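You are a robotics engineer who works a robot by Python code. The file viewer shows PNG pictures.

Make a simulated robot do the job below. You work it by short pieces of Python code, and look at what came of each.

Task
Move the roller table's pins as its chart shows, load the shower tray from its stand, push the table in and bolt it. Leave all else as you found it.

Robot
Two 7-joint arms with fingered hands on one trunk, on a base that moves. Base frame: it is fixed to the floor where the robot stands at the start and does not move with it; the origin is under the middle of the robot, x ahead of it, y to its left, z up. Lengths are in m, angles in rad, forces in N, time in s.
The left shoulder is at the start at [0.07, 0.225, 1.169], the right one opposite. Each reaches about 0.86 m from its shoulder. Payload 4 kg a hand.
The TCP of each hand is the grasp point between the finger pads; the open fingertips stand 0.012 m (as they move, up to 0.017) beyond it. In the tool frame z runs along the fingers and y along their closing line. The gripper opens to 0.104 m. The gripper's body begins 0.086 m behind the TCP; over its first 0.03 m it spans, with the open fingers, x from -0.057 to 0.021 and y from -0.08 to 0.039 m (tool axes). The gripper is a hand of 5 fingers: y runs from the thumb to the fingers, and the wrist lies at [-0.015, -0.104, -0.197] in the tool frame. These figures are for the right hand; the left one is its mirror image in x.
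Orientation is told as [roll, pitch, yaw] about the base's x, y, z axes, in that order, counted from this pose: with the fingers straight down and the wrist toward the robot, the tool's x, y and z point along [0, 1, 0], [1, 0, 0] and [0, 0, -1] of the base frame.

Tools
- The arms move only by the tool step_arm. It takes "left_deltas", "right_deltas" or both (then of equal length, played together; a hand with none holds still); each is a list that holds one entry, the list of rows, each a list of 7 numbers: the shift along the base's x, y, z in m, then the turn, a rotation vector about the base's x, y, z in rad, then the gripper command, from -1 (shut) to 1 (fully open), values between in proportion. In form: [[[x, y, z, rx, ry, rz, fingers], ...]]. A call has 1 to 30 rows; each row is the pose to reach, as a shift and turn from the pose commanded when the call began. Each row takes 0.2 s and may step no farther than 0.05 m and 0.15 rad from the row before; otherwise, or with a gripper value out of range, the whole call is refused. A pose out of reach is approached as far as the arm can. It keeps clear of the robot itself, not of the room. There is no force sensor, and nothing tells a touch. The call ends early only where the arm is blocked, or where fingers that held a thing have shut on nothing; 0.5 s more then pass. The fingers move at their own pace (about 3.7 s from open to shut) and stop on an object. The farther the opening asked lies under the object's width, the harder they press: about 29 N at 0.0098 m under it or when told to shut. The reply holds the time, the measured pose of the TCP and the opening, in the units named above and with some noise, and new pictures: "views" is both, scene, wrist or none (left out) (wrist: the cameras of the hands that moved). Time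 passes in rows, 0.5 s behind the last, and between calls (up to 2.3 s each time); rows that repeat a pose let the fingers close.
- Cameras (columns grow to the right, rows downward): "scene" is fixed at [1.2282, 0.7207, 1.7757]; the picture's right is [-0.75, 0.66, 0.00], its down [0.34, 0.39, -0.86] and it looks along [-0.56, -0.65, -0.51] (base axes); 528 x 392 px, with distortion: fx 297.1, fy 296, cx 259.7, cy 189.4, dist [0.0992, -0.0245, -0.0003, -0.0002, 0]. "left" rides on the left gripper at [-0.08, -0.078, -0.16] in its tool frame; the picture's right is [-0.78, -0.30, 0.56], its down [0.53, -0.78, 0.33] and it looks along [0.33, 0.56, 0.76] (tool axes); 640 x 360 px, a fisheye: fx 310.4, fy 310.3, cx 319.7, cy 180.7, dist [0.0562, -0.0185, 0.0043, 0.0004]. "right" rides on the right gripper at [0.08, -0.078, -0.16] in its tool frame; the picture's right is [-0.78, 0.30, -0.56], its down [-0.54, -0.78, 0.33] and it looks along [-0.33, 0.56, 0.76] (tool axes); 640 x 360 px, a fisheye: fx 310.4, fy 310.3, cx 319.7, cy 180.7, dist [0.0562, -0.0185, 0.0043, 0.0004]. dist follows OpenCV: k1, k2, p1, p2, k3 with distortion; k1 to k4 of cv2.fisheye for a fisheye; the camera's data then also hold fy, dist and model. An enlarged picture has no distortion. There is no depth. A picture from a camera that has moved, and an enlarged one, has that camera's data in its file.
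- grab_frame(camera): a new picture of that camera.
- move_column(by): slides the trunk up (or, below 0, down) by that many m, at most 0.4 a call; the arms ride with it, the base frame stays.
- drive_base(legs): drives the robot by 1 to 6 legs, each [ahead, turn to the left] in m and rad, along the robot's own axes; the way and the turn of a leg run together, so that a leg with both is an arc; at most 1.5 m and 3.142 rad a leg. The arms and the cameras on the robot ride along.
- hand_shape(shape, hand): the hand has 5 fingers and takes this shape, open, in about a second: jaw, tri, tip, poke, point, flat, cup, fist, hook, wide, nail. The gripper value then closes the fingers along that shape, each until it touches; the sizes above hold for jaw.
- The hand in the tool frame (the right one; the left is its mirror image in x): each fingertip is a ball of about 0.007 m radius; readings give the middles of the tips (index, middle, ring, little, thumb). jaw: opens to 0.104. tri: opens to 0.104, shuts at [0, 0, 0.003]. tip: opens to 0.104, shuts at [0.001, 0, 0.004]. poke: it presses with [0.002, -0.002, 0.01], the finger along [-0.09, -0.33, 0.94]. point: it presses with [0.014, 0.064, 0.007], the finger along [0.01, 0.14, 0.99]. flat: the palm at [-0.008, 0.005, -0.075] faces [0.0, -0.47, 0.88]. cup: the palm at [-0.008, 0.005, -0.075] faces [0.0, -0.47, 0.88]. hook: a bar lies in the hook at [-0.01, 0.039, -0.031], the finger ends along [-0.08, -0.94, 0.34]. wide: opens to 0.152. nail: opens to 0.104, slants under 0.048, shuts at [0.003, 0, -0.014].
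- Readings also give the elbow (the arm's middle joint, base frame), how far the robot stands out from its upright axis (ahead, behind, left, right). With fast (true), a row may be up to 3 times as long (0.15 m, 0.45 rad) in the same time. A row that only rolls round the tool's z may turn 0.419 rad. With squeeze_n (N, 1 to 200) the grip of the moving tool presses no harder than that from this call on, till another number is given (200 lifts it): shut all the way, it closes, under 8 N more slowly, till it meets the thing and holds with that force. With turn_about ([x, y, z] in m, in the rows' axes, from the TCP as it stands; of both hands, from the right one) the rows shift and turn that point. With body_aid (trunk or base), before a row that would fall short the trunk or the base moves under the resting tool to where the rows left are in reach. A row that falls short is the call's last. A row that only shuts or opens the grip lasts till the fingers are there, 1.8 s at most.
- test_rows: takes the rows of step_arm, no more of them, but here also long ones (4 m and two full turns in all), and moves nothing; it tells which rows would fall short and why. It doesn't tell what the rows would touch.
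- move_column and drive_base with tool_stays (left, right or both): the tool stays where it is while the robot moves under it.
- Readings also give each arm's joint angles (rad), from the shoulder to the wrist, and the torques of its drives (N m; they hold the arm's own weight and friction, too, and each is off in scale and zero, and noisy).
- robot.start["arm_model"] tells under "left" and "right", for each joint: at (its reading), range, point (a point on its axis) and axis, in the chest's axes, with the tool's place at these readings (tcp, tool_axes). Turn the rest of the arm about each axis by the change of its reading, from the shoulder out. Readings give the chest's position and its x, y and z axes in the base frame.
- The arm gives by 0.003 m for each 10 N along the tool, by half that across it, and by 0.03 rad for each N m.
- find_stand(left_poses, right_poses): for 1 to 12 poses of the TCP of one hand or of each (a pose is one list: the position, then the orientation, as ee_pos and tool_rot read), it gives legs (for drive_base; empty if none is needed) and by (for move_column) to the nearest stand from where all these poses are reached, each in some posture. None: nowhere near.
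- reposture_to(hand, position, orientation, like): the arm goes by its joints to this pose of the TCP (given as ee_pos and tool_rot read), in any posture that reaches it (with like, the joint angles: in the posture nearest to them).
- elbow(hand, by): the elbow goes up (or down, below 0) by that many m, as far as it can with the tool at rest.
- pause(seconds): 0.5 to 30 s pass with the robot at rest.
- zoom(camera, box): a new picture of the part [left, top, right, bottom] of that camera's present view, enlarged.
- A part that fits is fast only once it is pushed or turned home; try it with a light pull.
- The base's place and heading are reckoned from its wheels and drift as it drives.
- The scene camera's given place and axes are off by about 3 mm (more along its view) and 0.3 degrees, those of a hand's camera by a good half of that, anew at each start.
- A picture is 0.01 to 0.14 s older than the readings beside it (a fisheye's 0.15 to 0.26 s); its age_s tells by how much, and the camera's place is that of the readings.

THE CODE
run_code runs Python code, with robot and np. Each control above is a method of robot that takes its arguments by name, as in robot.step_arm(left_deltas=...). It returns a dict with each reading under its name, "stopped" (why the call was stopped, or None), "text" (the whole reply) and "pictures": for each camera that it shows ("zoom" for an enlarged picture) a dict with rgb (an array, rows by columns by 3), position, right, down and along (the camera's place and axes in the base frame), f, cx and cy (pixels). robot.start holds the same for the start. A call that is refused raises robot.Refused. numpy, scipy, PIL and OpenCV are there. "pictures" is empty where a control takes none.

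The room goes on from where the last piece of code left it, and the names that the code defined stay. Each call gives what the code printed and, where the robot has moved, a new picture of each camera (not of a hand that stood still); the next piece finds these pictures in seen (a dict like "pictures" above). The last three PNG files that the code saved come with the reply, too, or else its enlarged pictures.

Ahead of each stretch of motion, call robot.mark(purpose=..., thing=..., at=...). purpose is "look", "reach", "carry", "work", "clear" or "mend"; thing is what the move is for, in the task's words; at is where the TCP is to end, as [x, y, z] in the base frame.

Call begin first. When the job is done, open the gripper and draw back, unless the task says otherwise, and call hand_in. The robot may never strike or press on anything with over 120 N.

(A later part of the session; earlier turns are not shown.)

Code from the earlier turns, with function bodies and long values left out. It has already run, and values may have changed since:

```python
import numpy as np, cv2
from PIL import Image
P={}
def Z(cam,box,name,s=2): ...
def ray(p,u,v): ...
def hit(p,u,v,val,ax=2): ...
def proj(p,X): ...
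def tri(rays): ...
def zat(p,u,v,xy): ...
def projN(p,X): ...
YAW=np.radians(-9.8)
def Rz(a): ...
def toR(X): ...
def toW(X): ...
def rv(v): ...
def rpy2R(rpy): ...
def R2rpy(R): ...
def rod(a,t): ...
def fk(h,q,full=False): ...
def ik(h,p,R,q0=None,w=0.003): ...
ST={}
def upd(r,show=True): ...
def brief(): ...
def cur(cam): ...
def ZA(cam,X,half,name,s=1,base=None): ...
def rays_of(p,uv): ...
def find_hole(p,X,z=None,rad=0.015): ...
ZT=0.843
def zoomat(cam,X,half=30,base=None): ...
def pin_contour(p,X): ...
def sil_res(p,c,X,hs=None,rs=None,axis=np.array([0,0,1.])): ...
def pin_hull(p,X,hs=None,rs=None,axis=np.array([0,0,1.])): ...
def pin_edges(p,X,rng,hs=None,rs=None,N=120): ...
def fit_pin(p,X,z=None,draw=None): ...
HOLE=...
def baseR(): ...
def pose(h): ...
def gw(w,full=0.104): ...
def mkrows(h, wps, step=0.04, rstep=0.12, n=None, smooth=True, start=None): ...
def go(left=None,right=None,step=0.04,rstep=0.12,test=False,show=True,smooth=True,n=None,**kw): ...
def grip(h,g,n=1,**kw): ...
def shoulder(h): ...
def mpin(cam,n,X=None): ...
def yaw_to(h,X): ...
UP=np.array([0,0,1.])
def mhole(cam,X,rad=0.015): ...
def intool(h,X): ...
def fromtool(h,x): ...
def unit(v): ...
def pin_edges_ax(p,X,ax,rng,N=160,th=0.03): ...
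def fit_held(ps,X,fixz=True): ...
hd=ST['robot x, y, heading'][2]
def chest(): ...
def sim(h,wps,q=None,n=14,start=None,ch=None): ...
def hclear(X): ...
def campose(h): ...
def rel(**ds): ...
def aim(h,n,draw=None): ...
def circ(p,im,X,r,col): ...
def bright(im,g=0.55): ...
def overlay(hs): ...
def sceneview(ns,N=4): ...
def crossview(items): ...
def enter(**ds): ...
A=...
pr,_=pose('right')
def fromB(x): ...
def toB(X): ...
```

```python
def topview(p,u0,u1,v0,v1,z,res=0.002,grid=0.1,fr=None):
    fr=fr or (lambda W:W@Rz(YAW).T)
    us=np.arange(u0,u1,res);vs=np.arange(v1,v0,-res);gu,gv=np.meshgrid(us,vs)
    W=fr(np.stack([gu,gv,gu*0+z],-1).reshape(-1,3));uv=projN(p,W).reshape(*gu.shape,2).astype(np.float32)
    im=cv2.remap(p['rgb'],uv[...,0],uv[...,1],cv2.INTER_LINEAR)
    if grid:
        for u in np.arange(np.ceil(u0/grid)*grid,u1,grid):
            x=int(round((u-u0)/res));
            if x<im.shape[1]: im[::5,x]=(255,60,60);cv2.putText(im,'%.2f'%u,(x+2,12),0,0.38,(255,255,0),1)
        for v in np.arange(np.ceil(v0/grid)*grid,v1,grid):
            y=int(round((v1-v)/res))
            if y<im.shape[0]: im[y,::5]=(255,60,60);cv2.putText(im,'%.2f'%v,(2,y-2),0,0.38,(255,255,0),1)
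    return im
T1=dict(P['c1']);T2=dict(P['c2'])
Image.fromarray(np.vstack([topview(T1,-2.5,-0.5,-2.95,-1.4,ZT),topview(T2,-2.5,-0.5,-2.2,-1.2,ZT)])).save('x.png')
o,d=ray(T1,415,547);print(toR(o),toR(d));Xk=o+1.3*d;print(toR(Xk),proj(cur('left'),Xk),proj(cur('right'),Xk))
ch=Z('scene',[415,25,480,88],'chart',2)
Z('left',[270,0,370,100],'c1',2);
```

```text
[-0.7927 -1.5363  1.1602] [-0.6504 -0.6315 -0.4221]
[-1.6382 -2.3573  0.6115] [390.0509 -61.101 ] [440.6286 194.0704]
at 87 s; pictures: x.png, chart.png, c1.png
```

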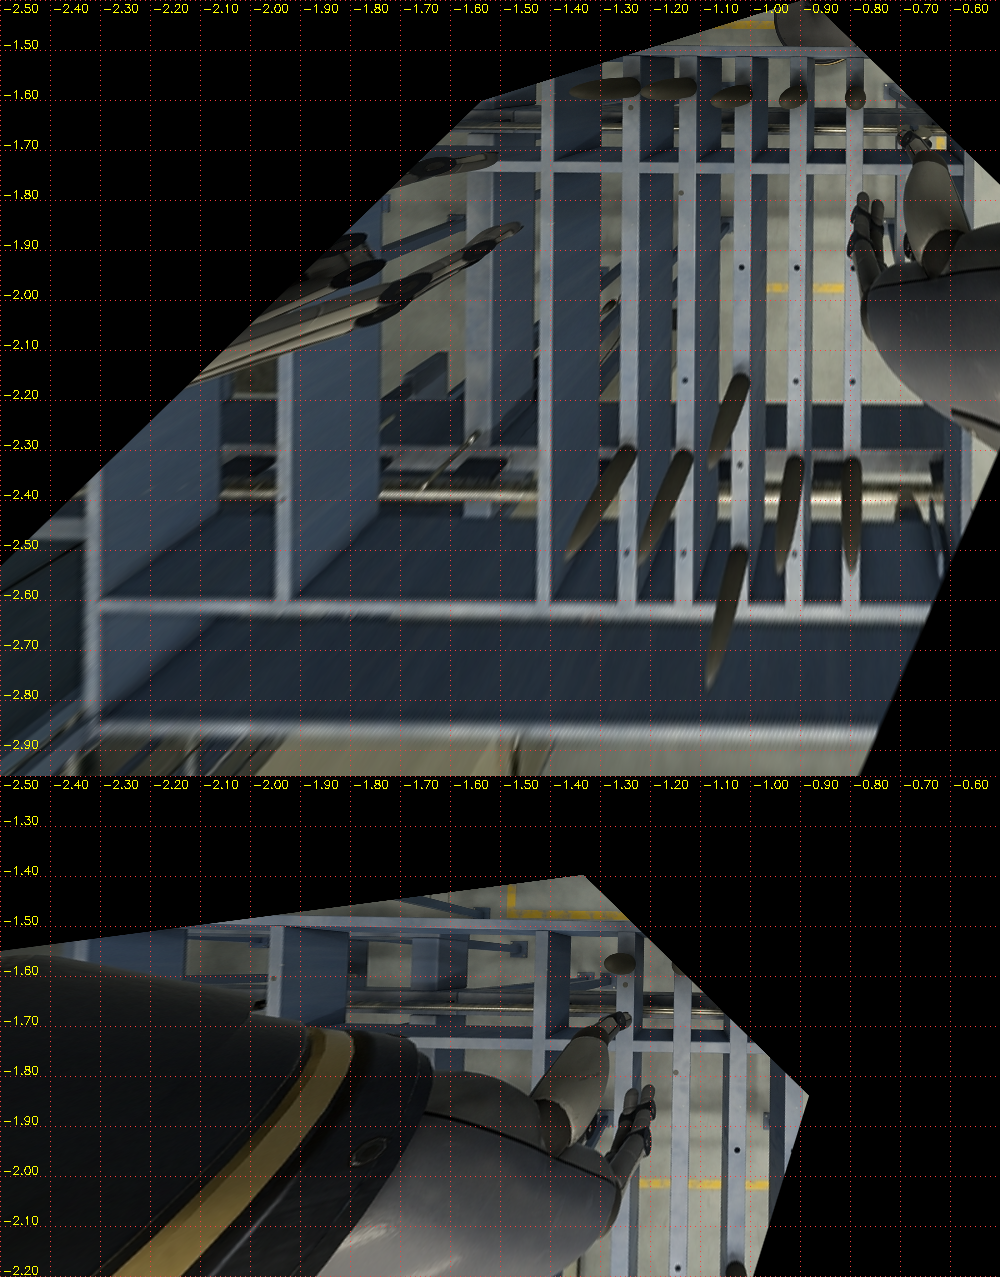

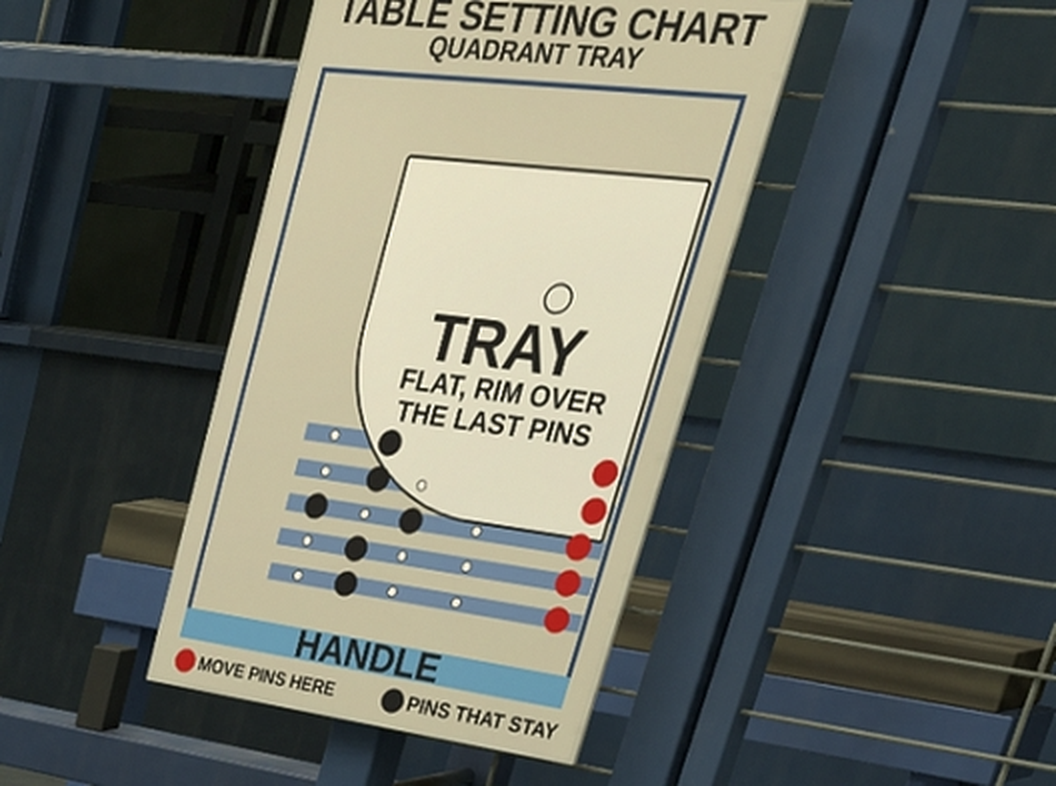

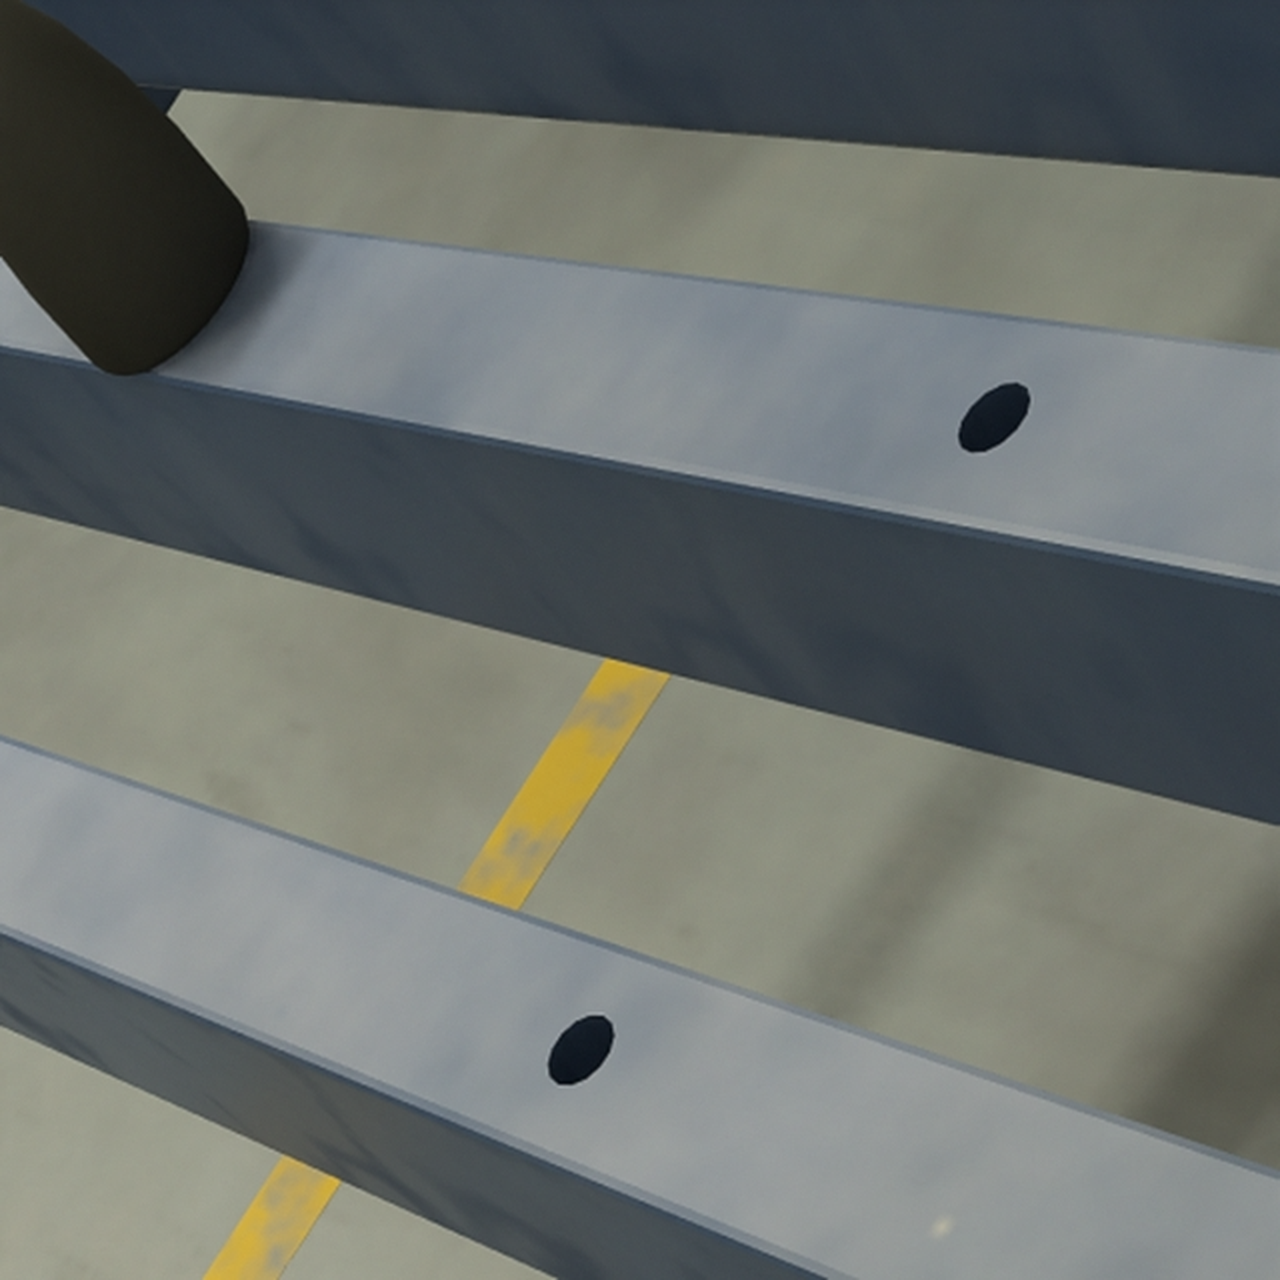

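```python
TY=np.radians(-0.55)
def toT(X): return (Rz(-TY)@(toR(X)-[-1.0175,-1.5885,0]))[:2]
TP={}
for n,uv in dict(R3c3=(212,730),R4c2=(203,662),R5c2=(247,600),R3c1=(117,717),R2c2=(123,783),R1c2=(85,842),H4=(885,650),H5=(1005,475),H3=(745,815)).items():
    X,e=fit_pin(dict(T1,s=1),hit(T1,*uv,ZT));TP[n]=toT(X);print(n,toT(X),e)
for n,uv in dict(R3c3=(340,15),R4c2=(400,35),R5c2=(428,72),H4=(143,308),H3=(65,212)).items():
    X=hit(seen['right'],*uv,ZT);p=zoomat('right',X+0.03*UP,50);X,e=fit_pin(p,X);X,e=fit_pin(p,X);print('r',n,toT(X),e)
src=np.array([(557,620),(567,583),(578,547),(594,511),(604,473),(345,583),(356,548),(315,506),(410,520),(377,479),(389,442),(334,435),(456,603),(476,531),(324,70),(745,97)],float)
dst=np.array([(0.2253,0),(0.1112,0),(0,0),(-0.113,0.0155),(-0.228,0.0155),(0.2253,-0.746),(0.1112,-0.744),(0,-0.935),(0,-0.579),(-0.113,-0.742),(-0.228,-0.735),(-0.228,-0.935),(0.2253,-0.347),(0,-0.347),(-1.29,-1.28),(-1.29,0.083)])
Hm,_=cv2.findHomography(src,dst);f=lambda x:cv2.perspectiveTransform(np.array([x],float),Hm)[0]
print((f(src)-dst).round(3).T)
print(f([(408,156),(710,181),(601,541),(558,298),(357,385),(470,520),(385,473),(365,435),(425,506)]))
Z('scene',[100,160,440,392],'b1',1);Z('scene',[220,165,330,245],'s1',1);Z('scene',[330,240,440,340],'s2',1);Z('scene',[100,200,260,392],'s3',1);Z('scene',[200,280,350,392],'s4',1)
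im=topview(P['b1'],0,1.35,-0.55,0.7,0.893,res=0.00125);Image.fromarray(im).save('x.png')
import os
for n in ['b1','s1','s2','s3','s4']: os.remove(n+'.png')
```

```text
R3c3 [ 0.0023 -0.5762] 0.0006736523538758476
R4c2 [-0.1069 -0.7291] 0.00046867059139187647
R5c2 [-0.2219 -0.724 ] 0.0004100382930759085
R3c1 [ 0.0031 -0.9265] 0.00043103135688435997
R2c2 [ 0.1142 -0.7418] 0.00037589805376963723
R1c2 [ 0.2259 -0.7431] 0.0007030110803431568
H4 [-0.1096  0.0134] 0.0009815800181205748
H5 [-0.2205  0.008 ] 0.0013216356400983249
H3 [ 0.0025 -0.0001] 0.0007710077882362666
r R3c3 [-0.0081 -0.6004] 0.0004046259415789637
r R4c2 [-0.1242 -0.7617] 0.000521156192080684
r R5c2 [-0.2435 -0.7526] 0.0004307659162254864
r H4 [-0.1178  0.0113] 0.0002130163765290454
r H3 [-0.0041 -0.0036] 0.00039477740229222977
[[ 0.001 -0.    -0.001 -0.001 -0.     0.001 -0.001  0.    -0.003  0.001 -0.002  0.001  0.003 -0.001  0.     0.001]
 [ 0.005  0.     0.     0.    -0.005 -0.006 -0.003  0.003 -0.005  0.005  0.005  0.006 -0.    -0.002 -0.003  0.001]]
[[-1.066  -0.9215]
 [-1.0644  0.0583]
 [-0.0293  0.0675]
 [-0.7082 -0.3015]
 [-0.3875 -0.8937]
 [-0.0311 -0.3801]
 [-0.1341 -0.715 ]
 [-0.2404 -0.82  ]
 [-0.0524 -0.546 ]]
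at 87 s; pictures: x.png
```

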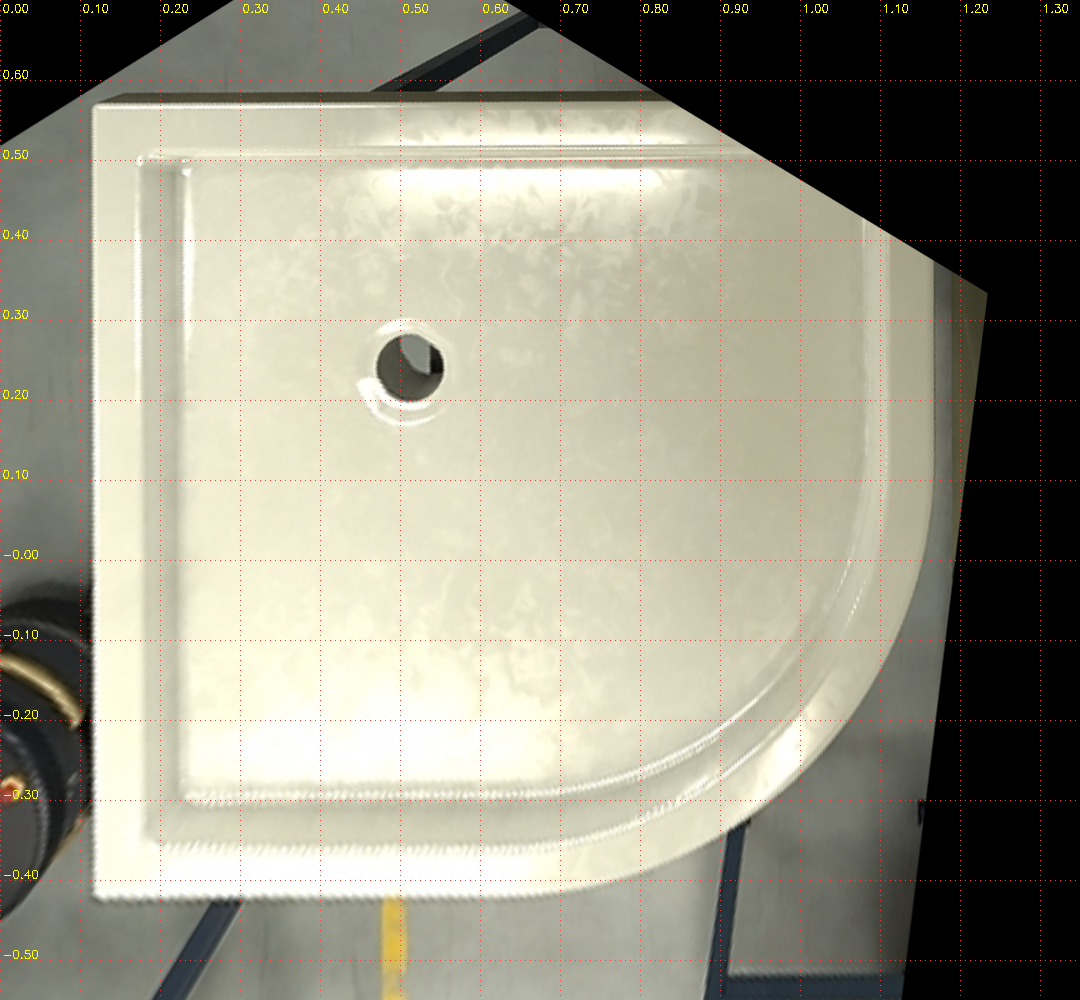

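```python
for uv in [(365,866),(407,1105),(212,605),(258,655),(768,1160)]: print('foot',toR(hit(T2,*uv,0.005)))
print('feet T1',toR(hit(T1,470,1245,0.005)),toR(hit(T1,412,735,0.005)),toR(hit(T1,822,775,0.005)))
Z('scene',[335,85,415,175],'a1',2)
Z('right',[200,160,460,360],'c1',2)
Z('left',[270,0,530,120],'c2',2);
```

```text
foot [-2.3667 -1.4673  0.005 ]
foot [-2.6352 -1.2039  0.005 ]
foot [-1.7163 -1.6916  0.005 ]
foot [-1.8826 -1.6675  0.005 ]
foot [-4.2369 -1.4154  0.005 ]
feet T1 [-0.5263 -1.6968  0.005 ] [-1.7133 -2.6804  0.005 ] [-1.7112 -1.6598  0.005 ]
at 87 s; pictures: a1.png, c1.png, c2.png
```

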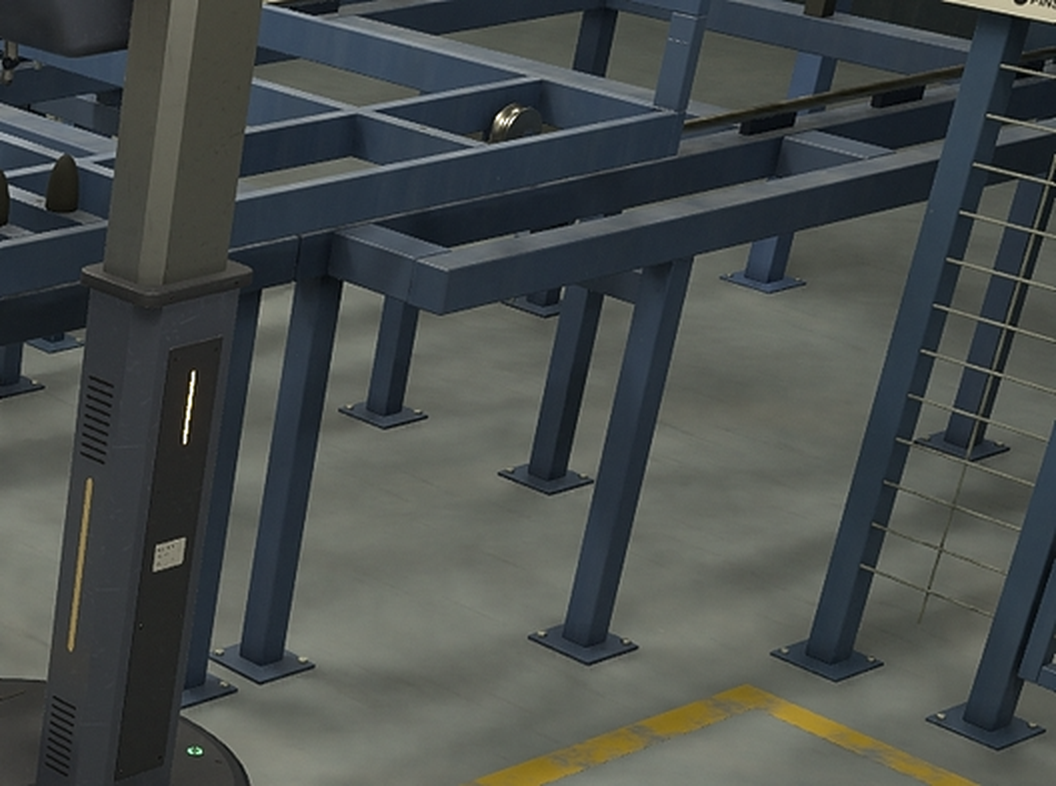

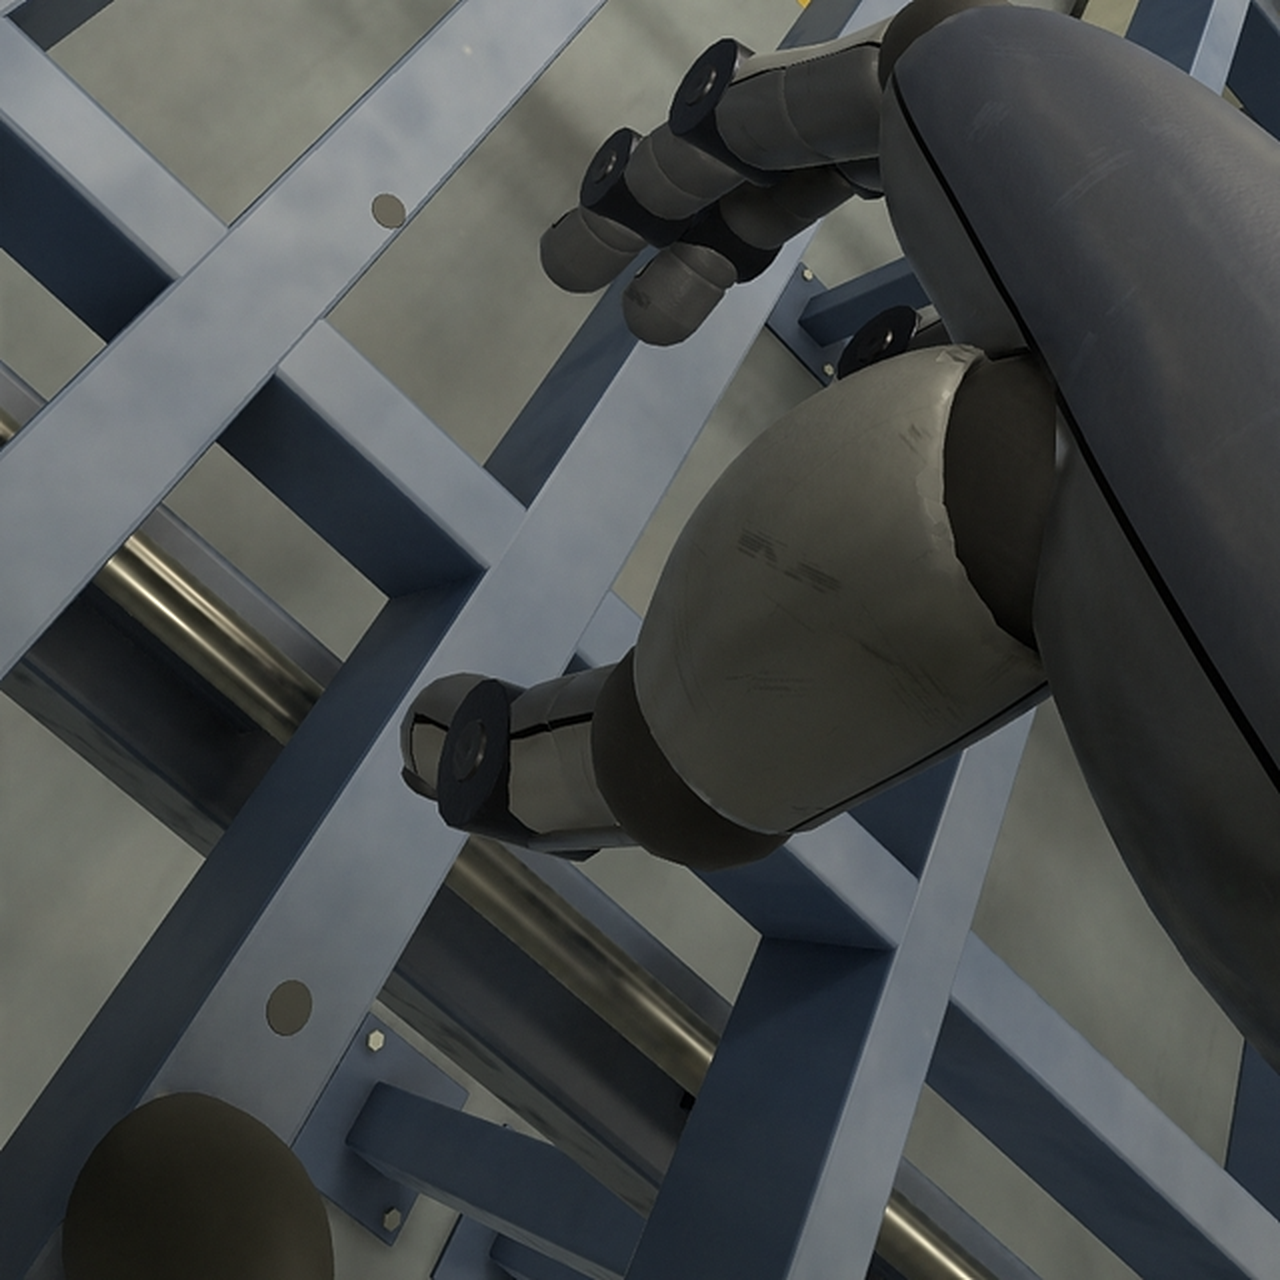

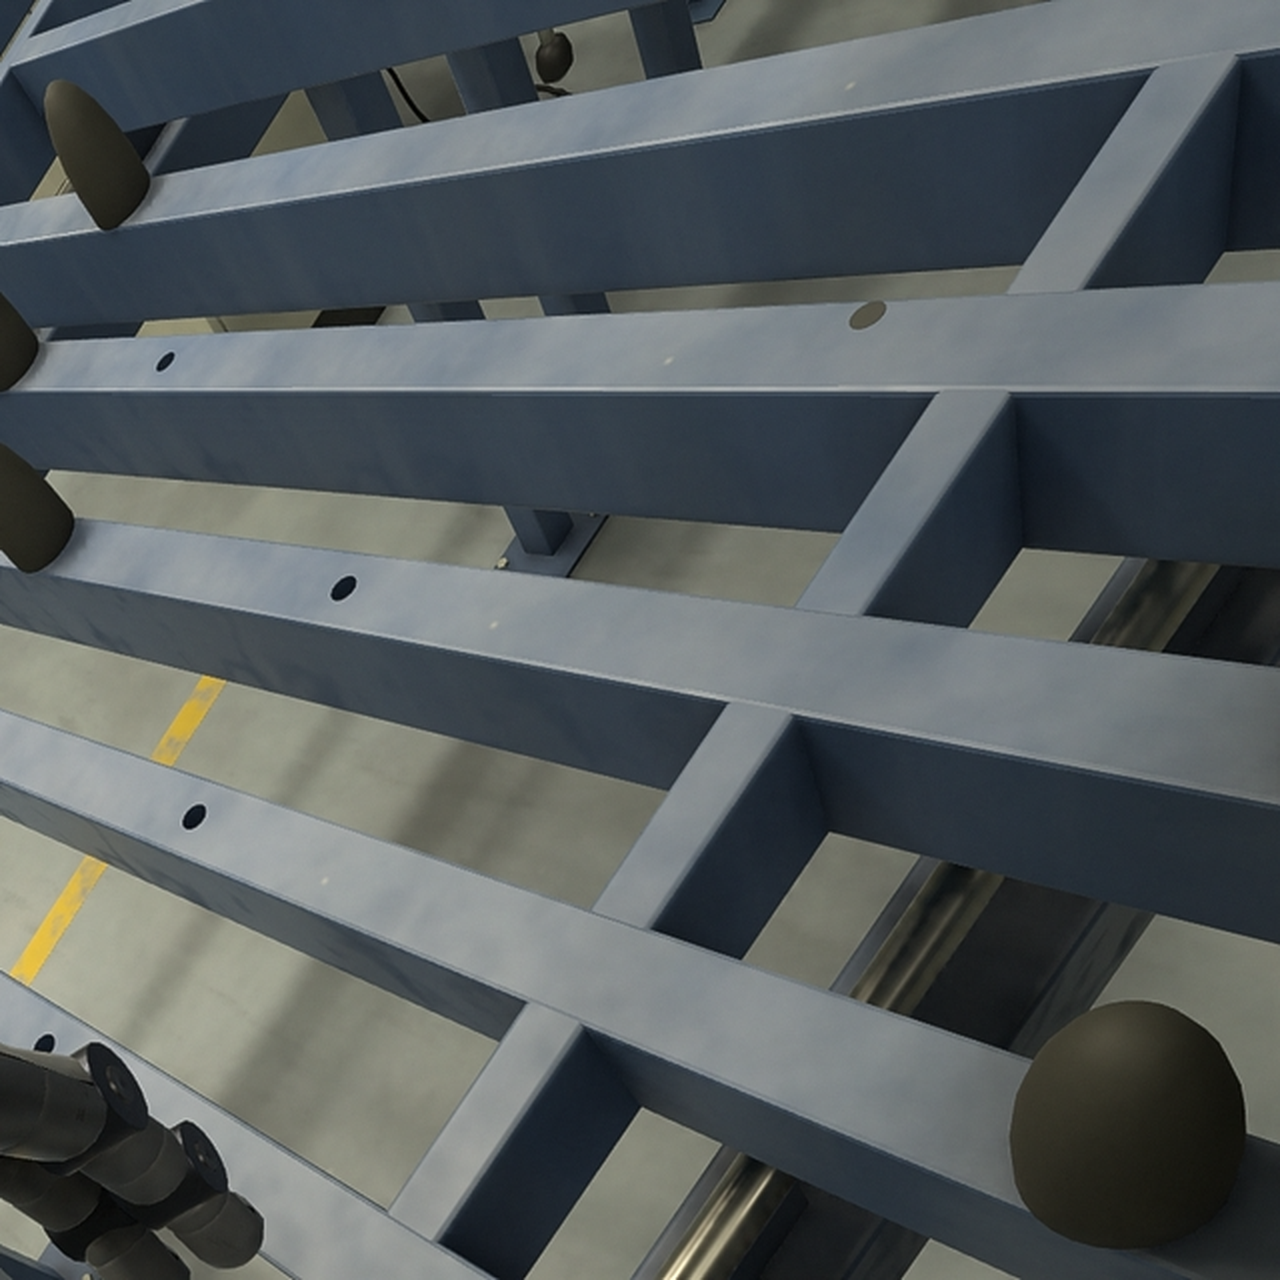

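```python
def Rgrip(h,th,yw):
    s=1 if h=='left' else -1
    inw=np.array([0,-s,0.]);fw=np.array([1.,0,0])
    n=inw*np.cos(th)-UP*np.sin(th);y=-inw*np.sin(th)-UP*np.cos(th)
    z=n*np.cos(yw)+fw*np.sin(yw);return np.stack([np.cross(y,z),y,z],1)
for th,yw in [(42,20),(42,28),(50,25),(35,30)]:
  for fx in [0.6,0.66,0.70]:
    for dz in [0.26,0.33]:
        q,e,pts=ik('left',np.array([fx,0.4825,-dz]),Rgrip('left',np.radians(th),np.radians(yw)),q0=[1.2,0.8,-0.5,1.0,1.0,-1.2,0.5]);print(th,yw,fx,dz,round(e,4),q.round(2),(pts[3]+[0,0,dz]).round(2),(pts[5]+[0,0,dz]).round(2))
print(R2rpy(Rgrip('left',0.73,0.44)))
```

```text
42 20 0.6 0.26 0.0001 [ 0.77  0.96 -0.37  1.17  1.15 -1.56  1.7 ] [0.22 0.49 0.13] [0.52 0.55 0.2 ]
42 20 0.6 0.33 0.0001 [ 0.68  0.9  -0.36  1.09  1.12 -1.43  1.64] [0.22 0.48 0.18] [0.52 0.55 0.2 ]
42 20 0.66 0.26 0.0001 [ 1.03  0.77 -0.44  0.8   1.   -1.54  1.55] [0.29 0.45 0.15] [0.58 0.55 0.2 ]
42 20 0.66 0.33 0.0001 [ 0.96  0.72 -0.44  0.69  1.   -1.4   1.48] [0.29 0.44 0.2 ] [0.58 0.55 0.2 ]
42 20 0.7 0.26 0.0002 [ 1.31  0.61 -0.53  0.3   0.92 -1.41  1.36] [0.34 0.4  0.21] [0.62 0.55 0.2 ]
42 20 0.7 0.33 0.0068 [ 1.27  0.55 -0.53  0.13  0.95 -1.24  1.26] [0.35 0.39 0.26] [0.61 0.54 0.2 ]
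42 28 0.6 0.26 0.0001 [ 0.62  0.98 -0.25  1.31  1.13 -1.47  1.84] [0.19 0.5  0.12] [0.49 0.54 0.19]
42 28 0.6 0.33 0.0001 [ 0.52  0.9  -0.23  1.23  1.08 -1.34  1.77] [0.19 0.48 0.16] [0.49 0.54 0.19]
42 28 0.66 0.26 0.0001 [ 0.88  0.82 -0.35  1.    1.01 -1.46  1.72] [0.26 0.46 0.13] [0.55 0.54 0.19]
42 28 0.66 0.33 0.0001 [ 0.8   0.77 -0.35  0.91  1.   -1.32  1.65] [0.26 0.45 0.18] [0.55 0.54 0.19]
42 28 0.7 0.26 0.0001 [ 1.07  0.71 -0.43  0.71  0.95 -1.4   1.61] [0.3  0.43 0.15] [0.59 0.54 0.19]
42 28 0.7 0.33 0.0 [ 1.02  0.66 -0.43  0.56  0.96 -1.25  1.52] [0.31 0.42 0.21] [0.59 0.54 0.19]
50 25 0.6 0.26 0.0001 [ 0.66  0.96 -0.29  1.35  0.99 -1.52  1.83] [0.2  0.49 0.12] [0.5  0.51 0.2 ]
50 25 0.6 0.33 0.0001 [ 0.55  0.9  -0.28  1.28  0.94 -1.39  1.79] [0.2  0.48 0.16] [0.5  0.51 0.2 ]
50 25 0.66 0.26 0.0001 [ 0.91  0.81 -0.4   1.04  0.89 -1.5   1.72] [0.27 0.46 0.13] [0.56 0.51 0.2 ]
50 25 0.66 0.33 0.0001 [ 0.82  0.76 -0.4   0.96  0.87 -1.35  1.67] [0.26 0.45 0.18] [0.56 0.51 0.2 ]
50 25 0.7 0.26 0.0001 [ 1.09  0.7  -0.48  0.76  0.84 -1.42  1.62] [0.31 0.43 0.16] [0.6  0.51 0.2 ]
50 25 0.7 0.33 0.0001 [ 1.02  0.65 -0.49  0.64  0.84 -1.27  1.56] [0.31 0.42 0.21] [0.6  0.51 0.2 ]
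35 30 0.6 0.26 0.0001 [ 0.59  0.98 -0.22  1.26  1.24 -1.43  1.83] [0.19 0.5  0.12] [0.49 0.56 0.18]
35 30 0.6 0.33 0.0001 [ 0.51  0.91 -0.2   1.17  1.2  -1.31  1.74] [0.19 0.48 0.16] [0.49 0.56 0.18]
35 30 0.66 0.26 0.0001 [ 0.87  0.82 -0.32  0.95  1.11 -1.44  1.71] [0.26 0.46 0.13] [0.55 0.56 0.18]
35 30 0.66 0.33 0.0001 [ 0.8   0.77 -0.32  0.83  1.11 -1.31  1.61] [0.26 0.45 0.18] [0.55 0.56 0.18]
35 30 0.7 0.26 0.0001 [ 1.08  0.71 -0.39  0.63  1.04 -1.39  1.58] [0.3  0.43 0.16] [0.59 0.56 0.18]
35 30 0.7 0.33 0.0 [ 1.06  0.64 -0.4   0.43  1.05 -1.24  1.45] [0.31 0.42 0.22] [0.59 0.56 0.18]
[-0.44    0.8408  1.5708]
at 87 s; pictures: none, as the robot has not moved
```

```python
robot.mark(purpose='reach',thing='shower tray',at=toW([0.16,0.065,0.87]).tolist())
upd(robot.drive_base(legs=[[-0.42,0],[0,2.64],[1.35,0]]));print(baseR(),ST['stands out'])
Z('left',[0,0,300,300],'c1',2);Z('right',[340,0,640,300],'c2',2);Z('right',[60,60,360,360],'c3',2);
```

```text
t 102.7 stopped None base [-0.2912, 0.4664, 0.944] chest [-0.2917, 0.4676, 1.3204]
left [-0.2358, 0.9254, 1.0017] [0.002, 0.001, 0.444] w 0.0644 elbow [-0.648, 0.8761, 1.198] q [0.3, 1.197, -0.651, 2.349, 0.78, -1.026, 0.531] tq [4.59, 5.61, 6.34, 2.31, -0.34, 1.06, 0.11]
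right [0.1165, 0.6958, 0.9999] [0.004, -0.005, 1.146] w 0.0639 elbow [0.2535, 0.3468, 1.2778] q [1.321, 1.136, -1.794, 2.356, 0.522, -1.084, 1.314] tq [8.66, 3.6, 4.36, 2.36, -0.81, 0.27, 0.02]
(array([-0.3663,  0.41  ]), np.float64(63.88721586034971)) [0.496, 0.27, 0.604, 0.582]
at 103 s; pictures: scene, right, left, c1.png, c2.png, c3.png
```

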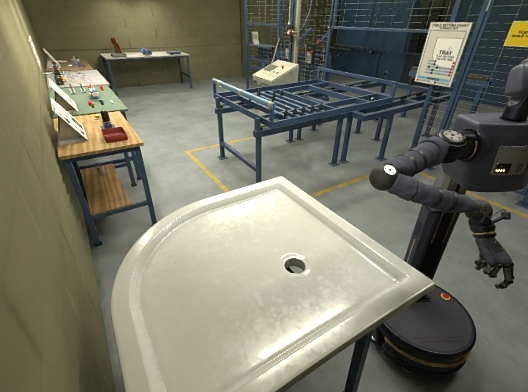

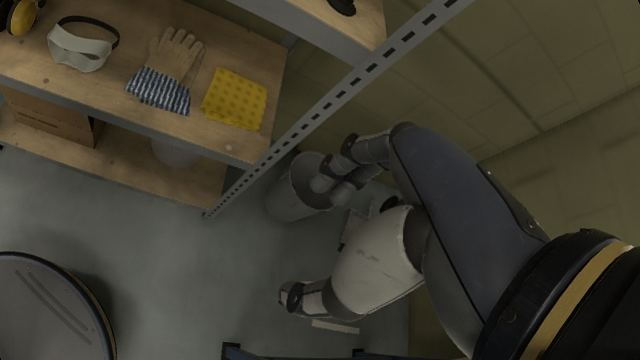

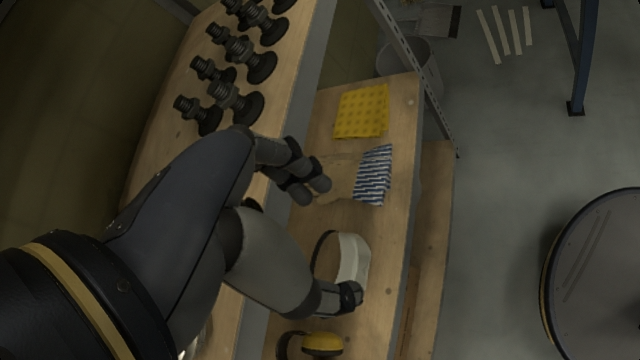

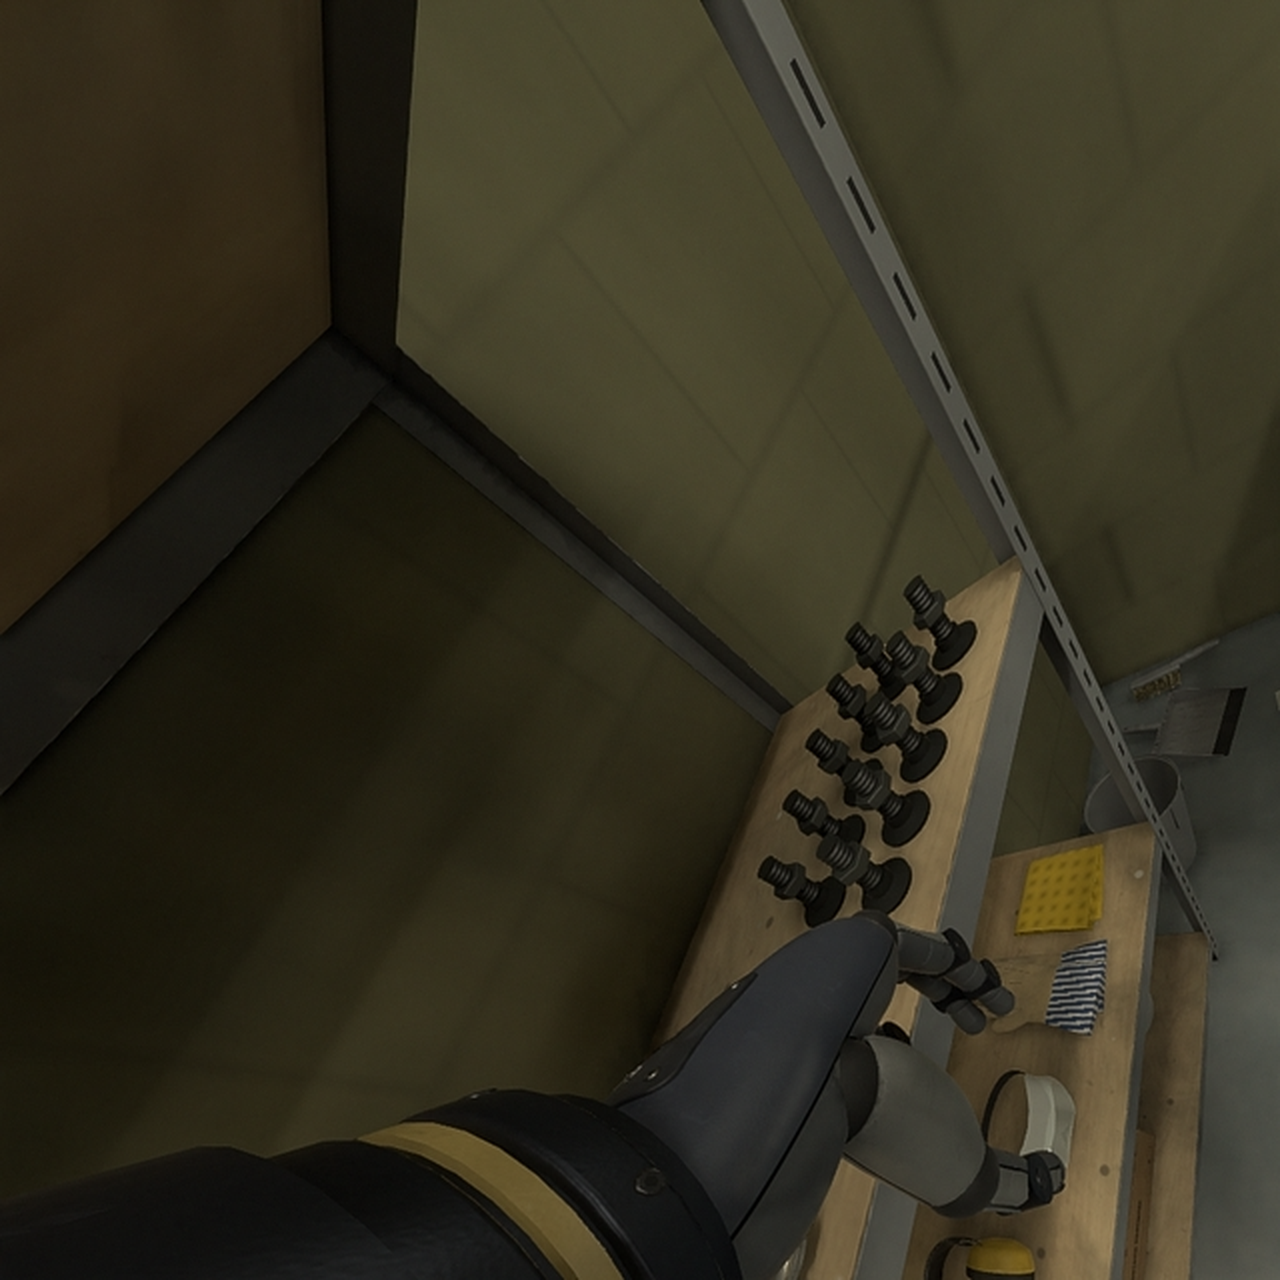

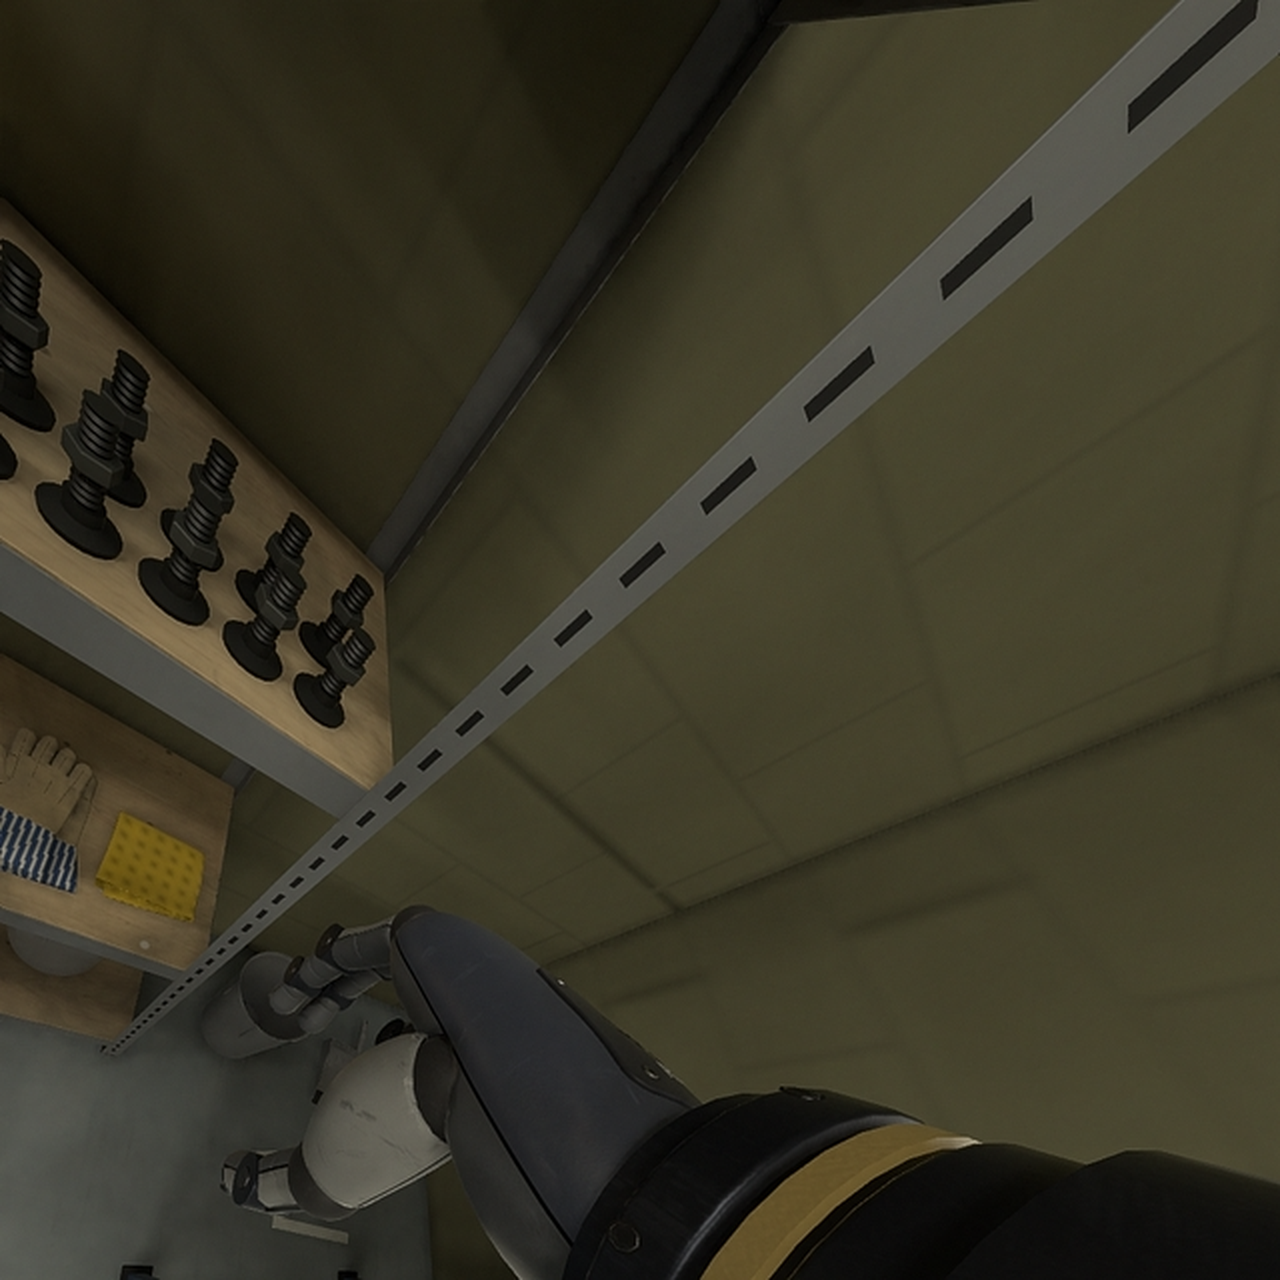

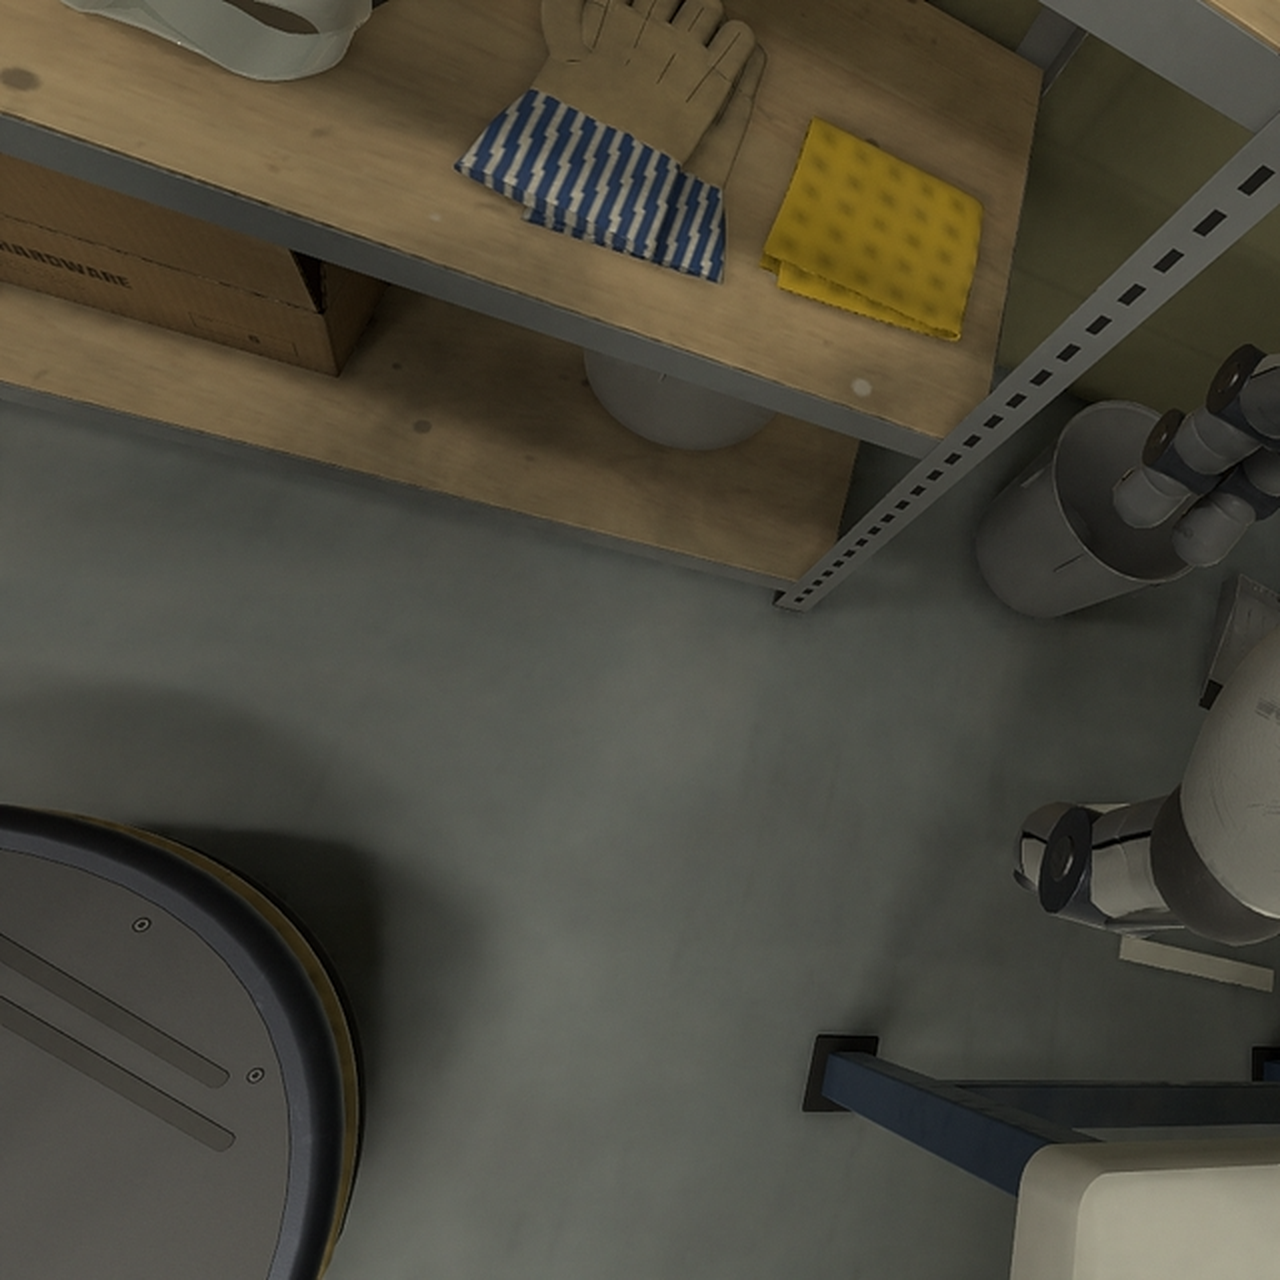

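```python
print('shelf leg',toR(hit(P['c3'],795,607,0)),'stand leg',toR(hit(P['c3'],841,1073,0)),'far leg',toR(hit(P['c3'],1275,1070,0)),'bucket',toR(hit(P['c3'],1040,560,0)),'dustpan',toR(hit(P['c3'],1205,705,0)),'strip',toR(hit(P['c3'],1120,955,0)),toR(hit(P['c3'],1060,805,0)))
print('tray corner',toR(hit(P['c3'],1018,1148,0.893)))
U1=Z('left',[340,0,640,300],'c1',2);U2=Z('right',[150,160,450,360],'c2',2);
```

```text
shelf leg [0.1231 1.0125 0.    ] stand leg [0.2978 0.5299 0.    ] far leg [0.9083 0.5522 0.    ] bucket [0.4391 1.1743 0.    ] dustpan [0.7518 1.0289 0.    ] strip [0.638  0.6726 0.    ] [0.522  0.8434 0.    ]
tray corner [0.0429 0.606  0.893 ]
at 103 s; pictures: c1.png, c2.png
```

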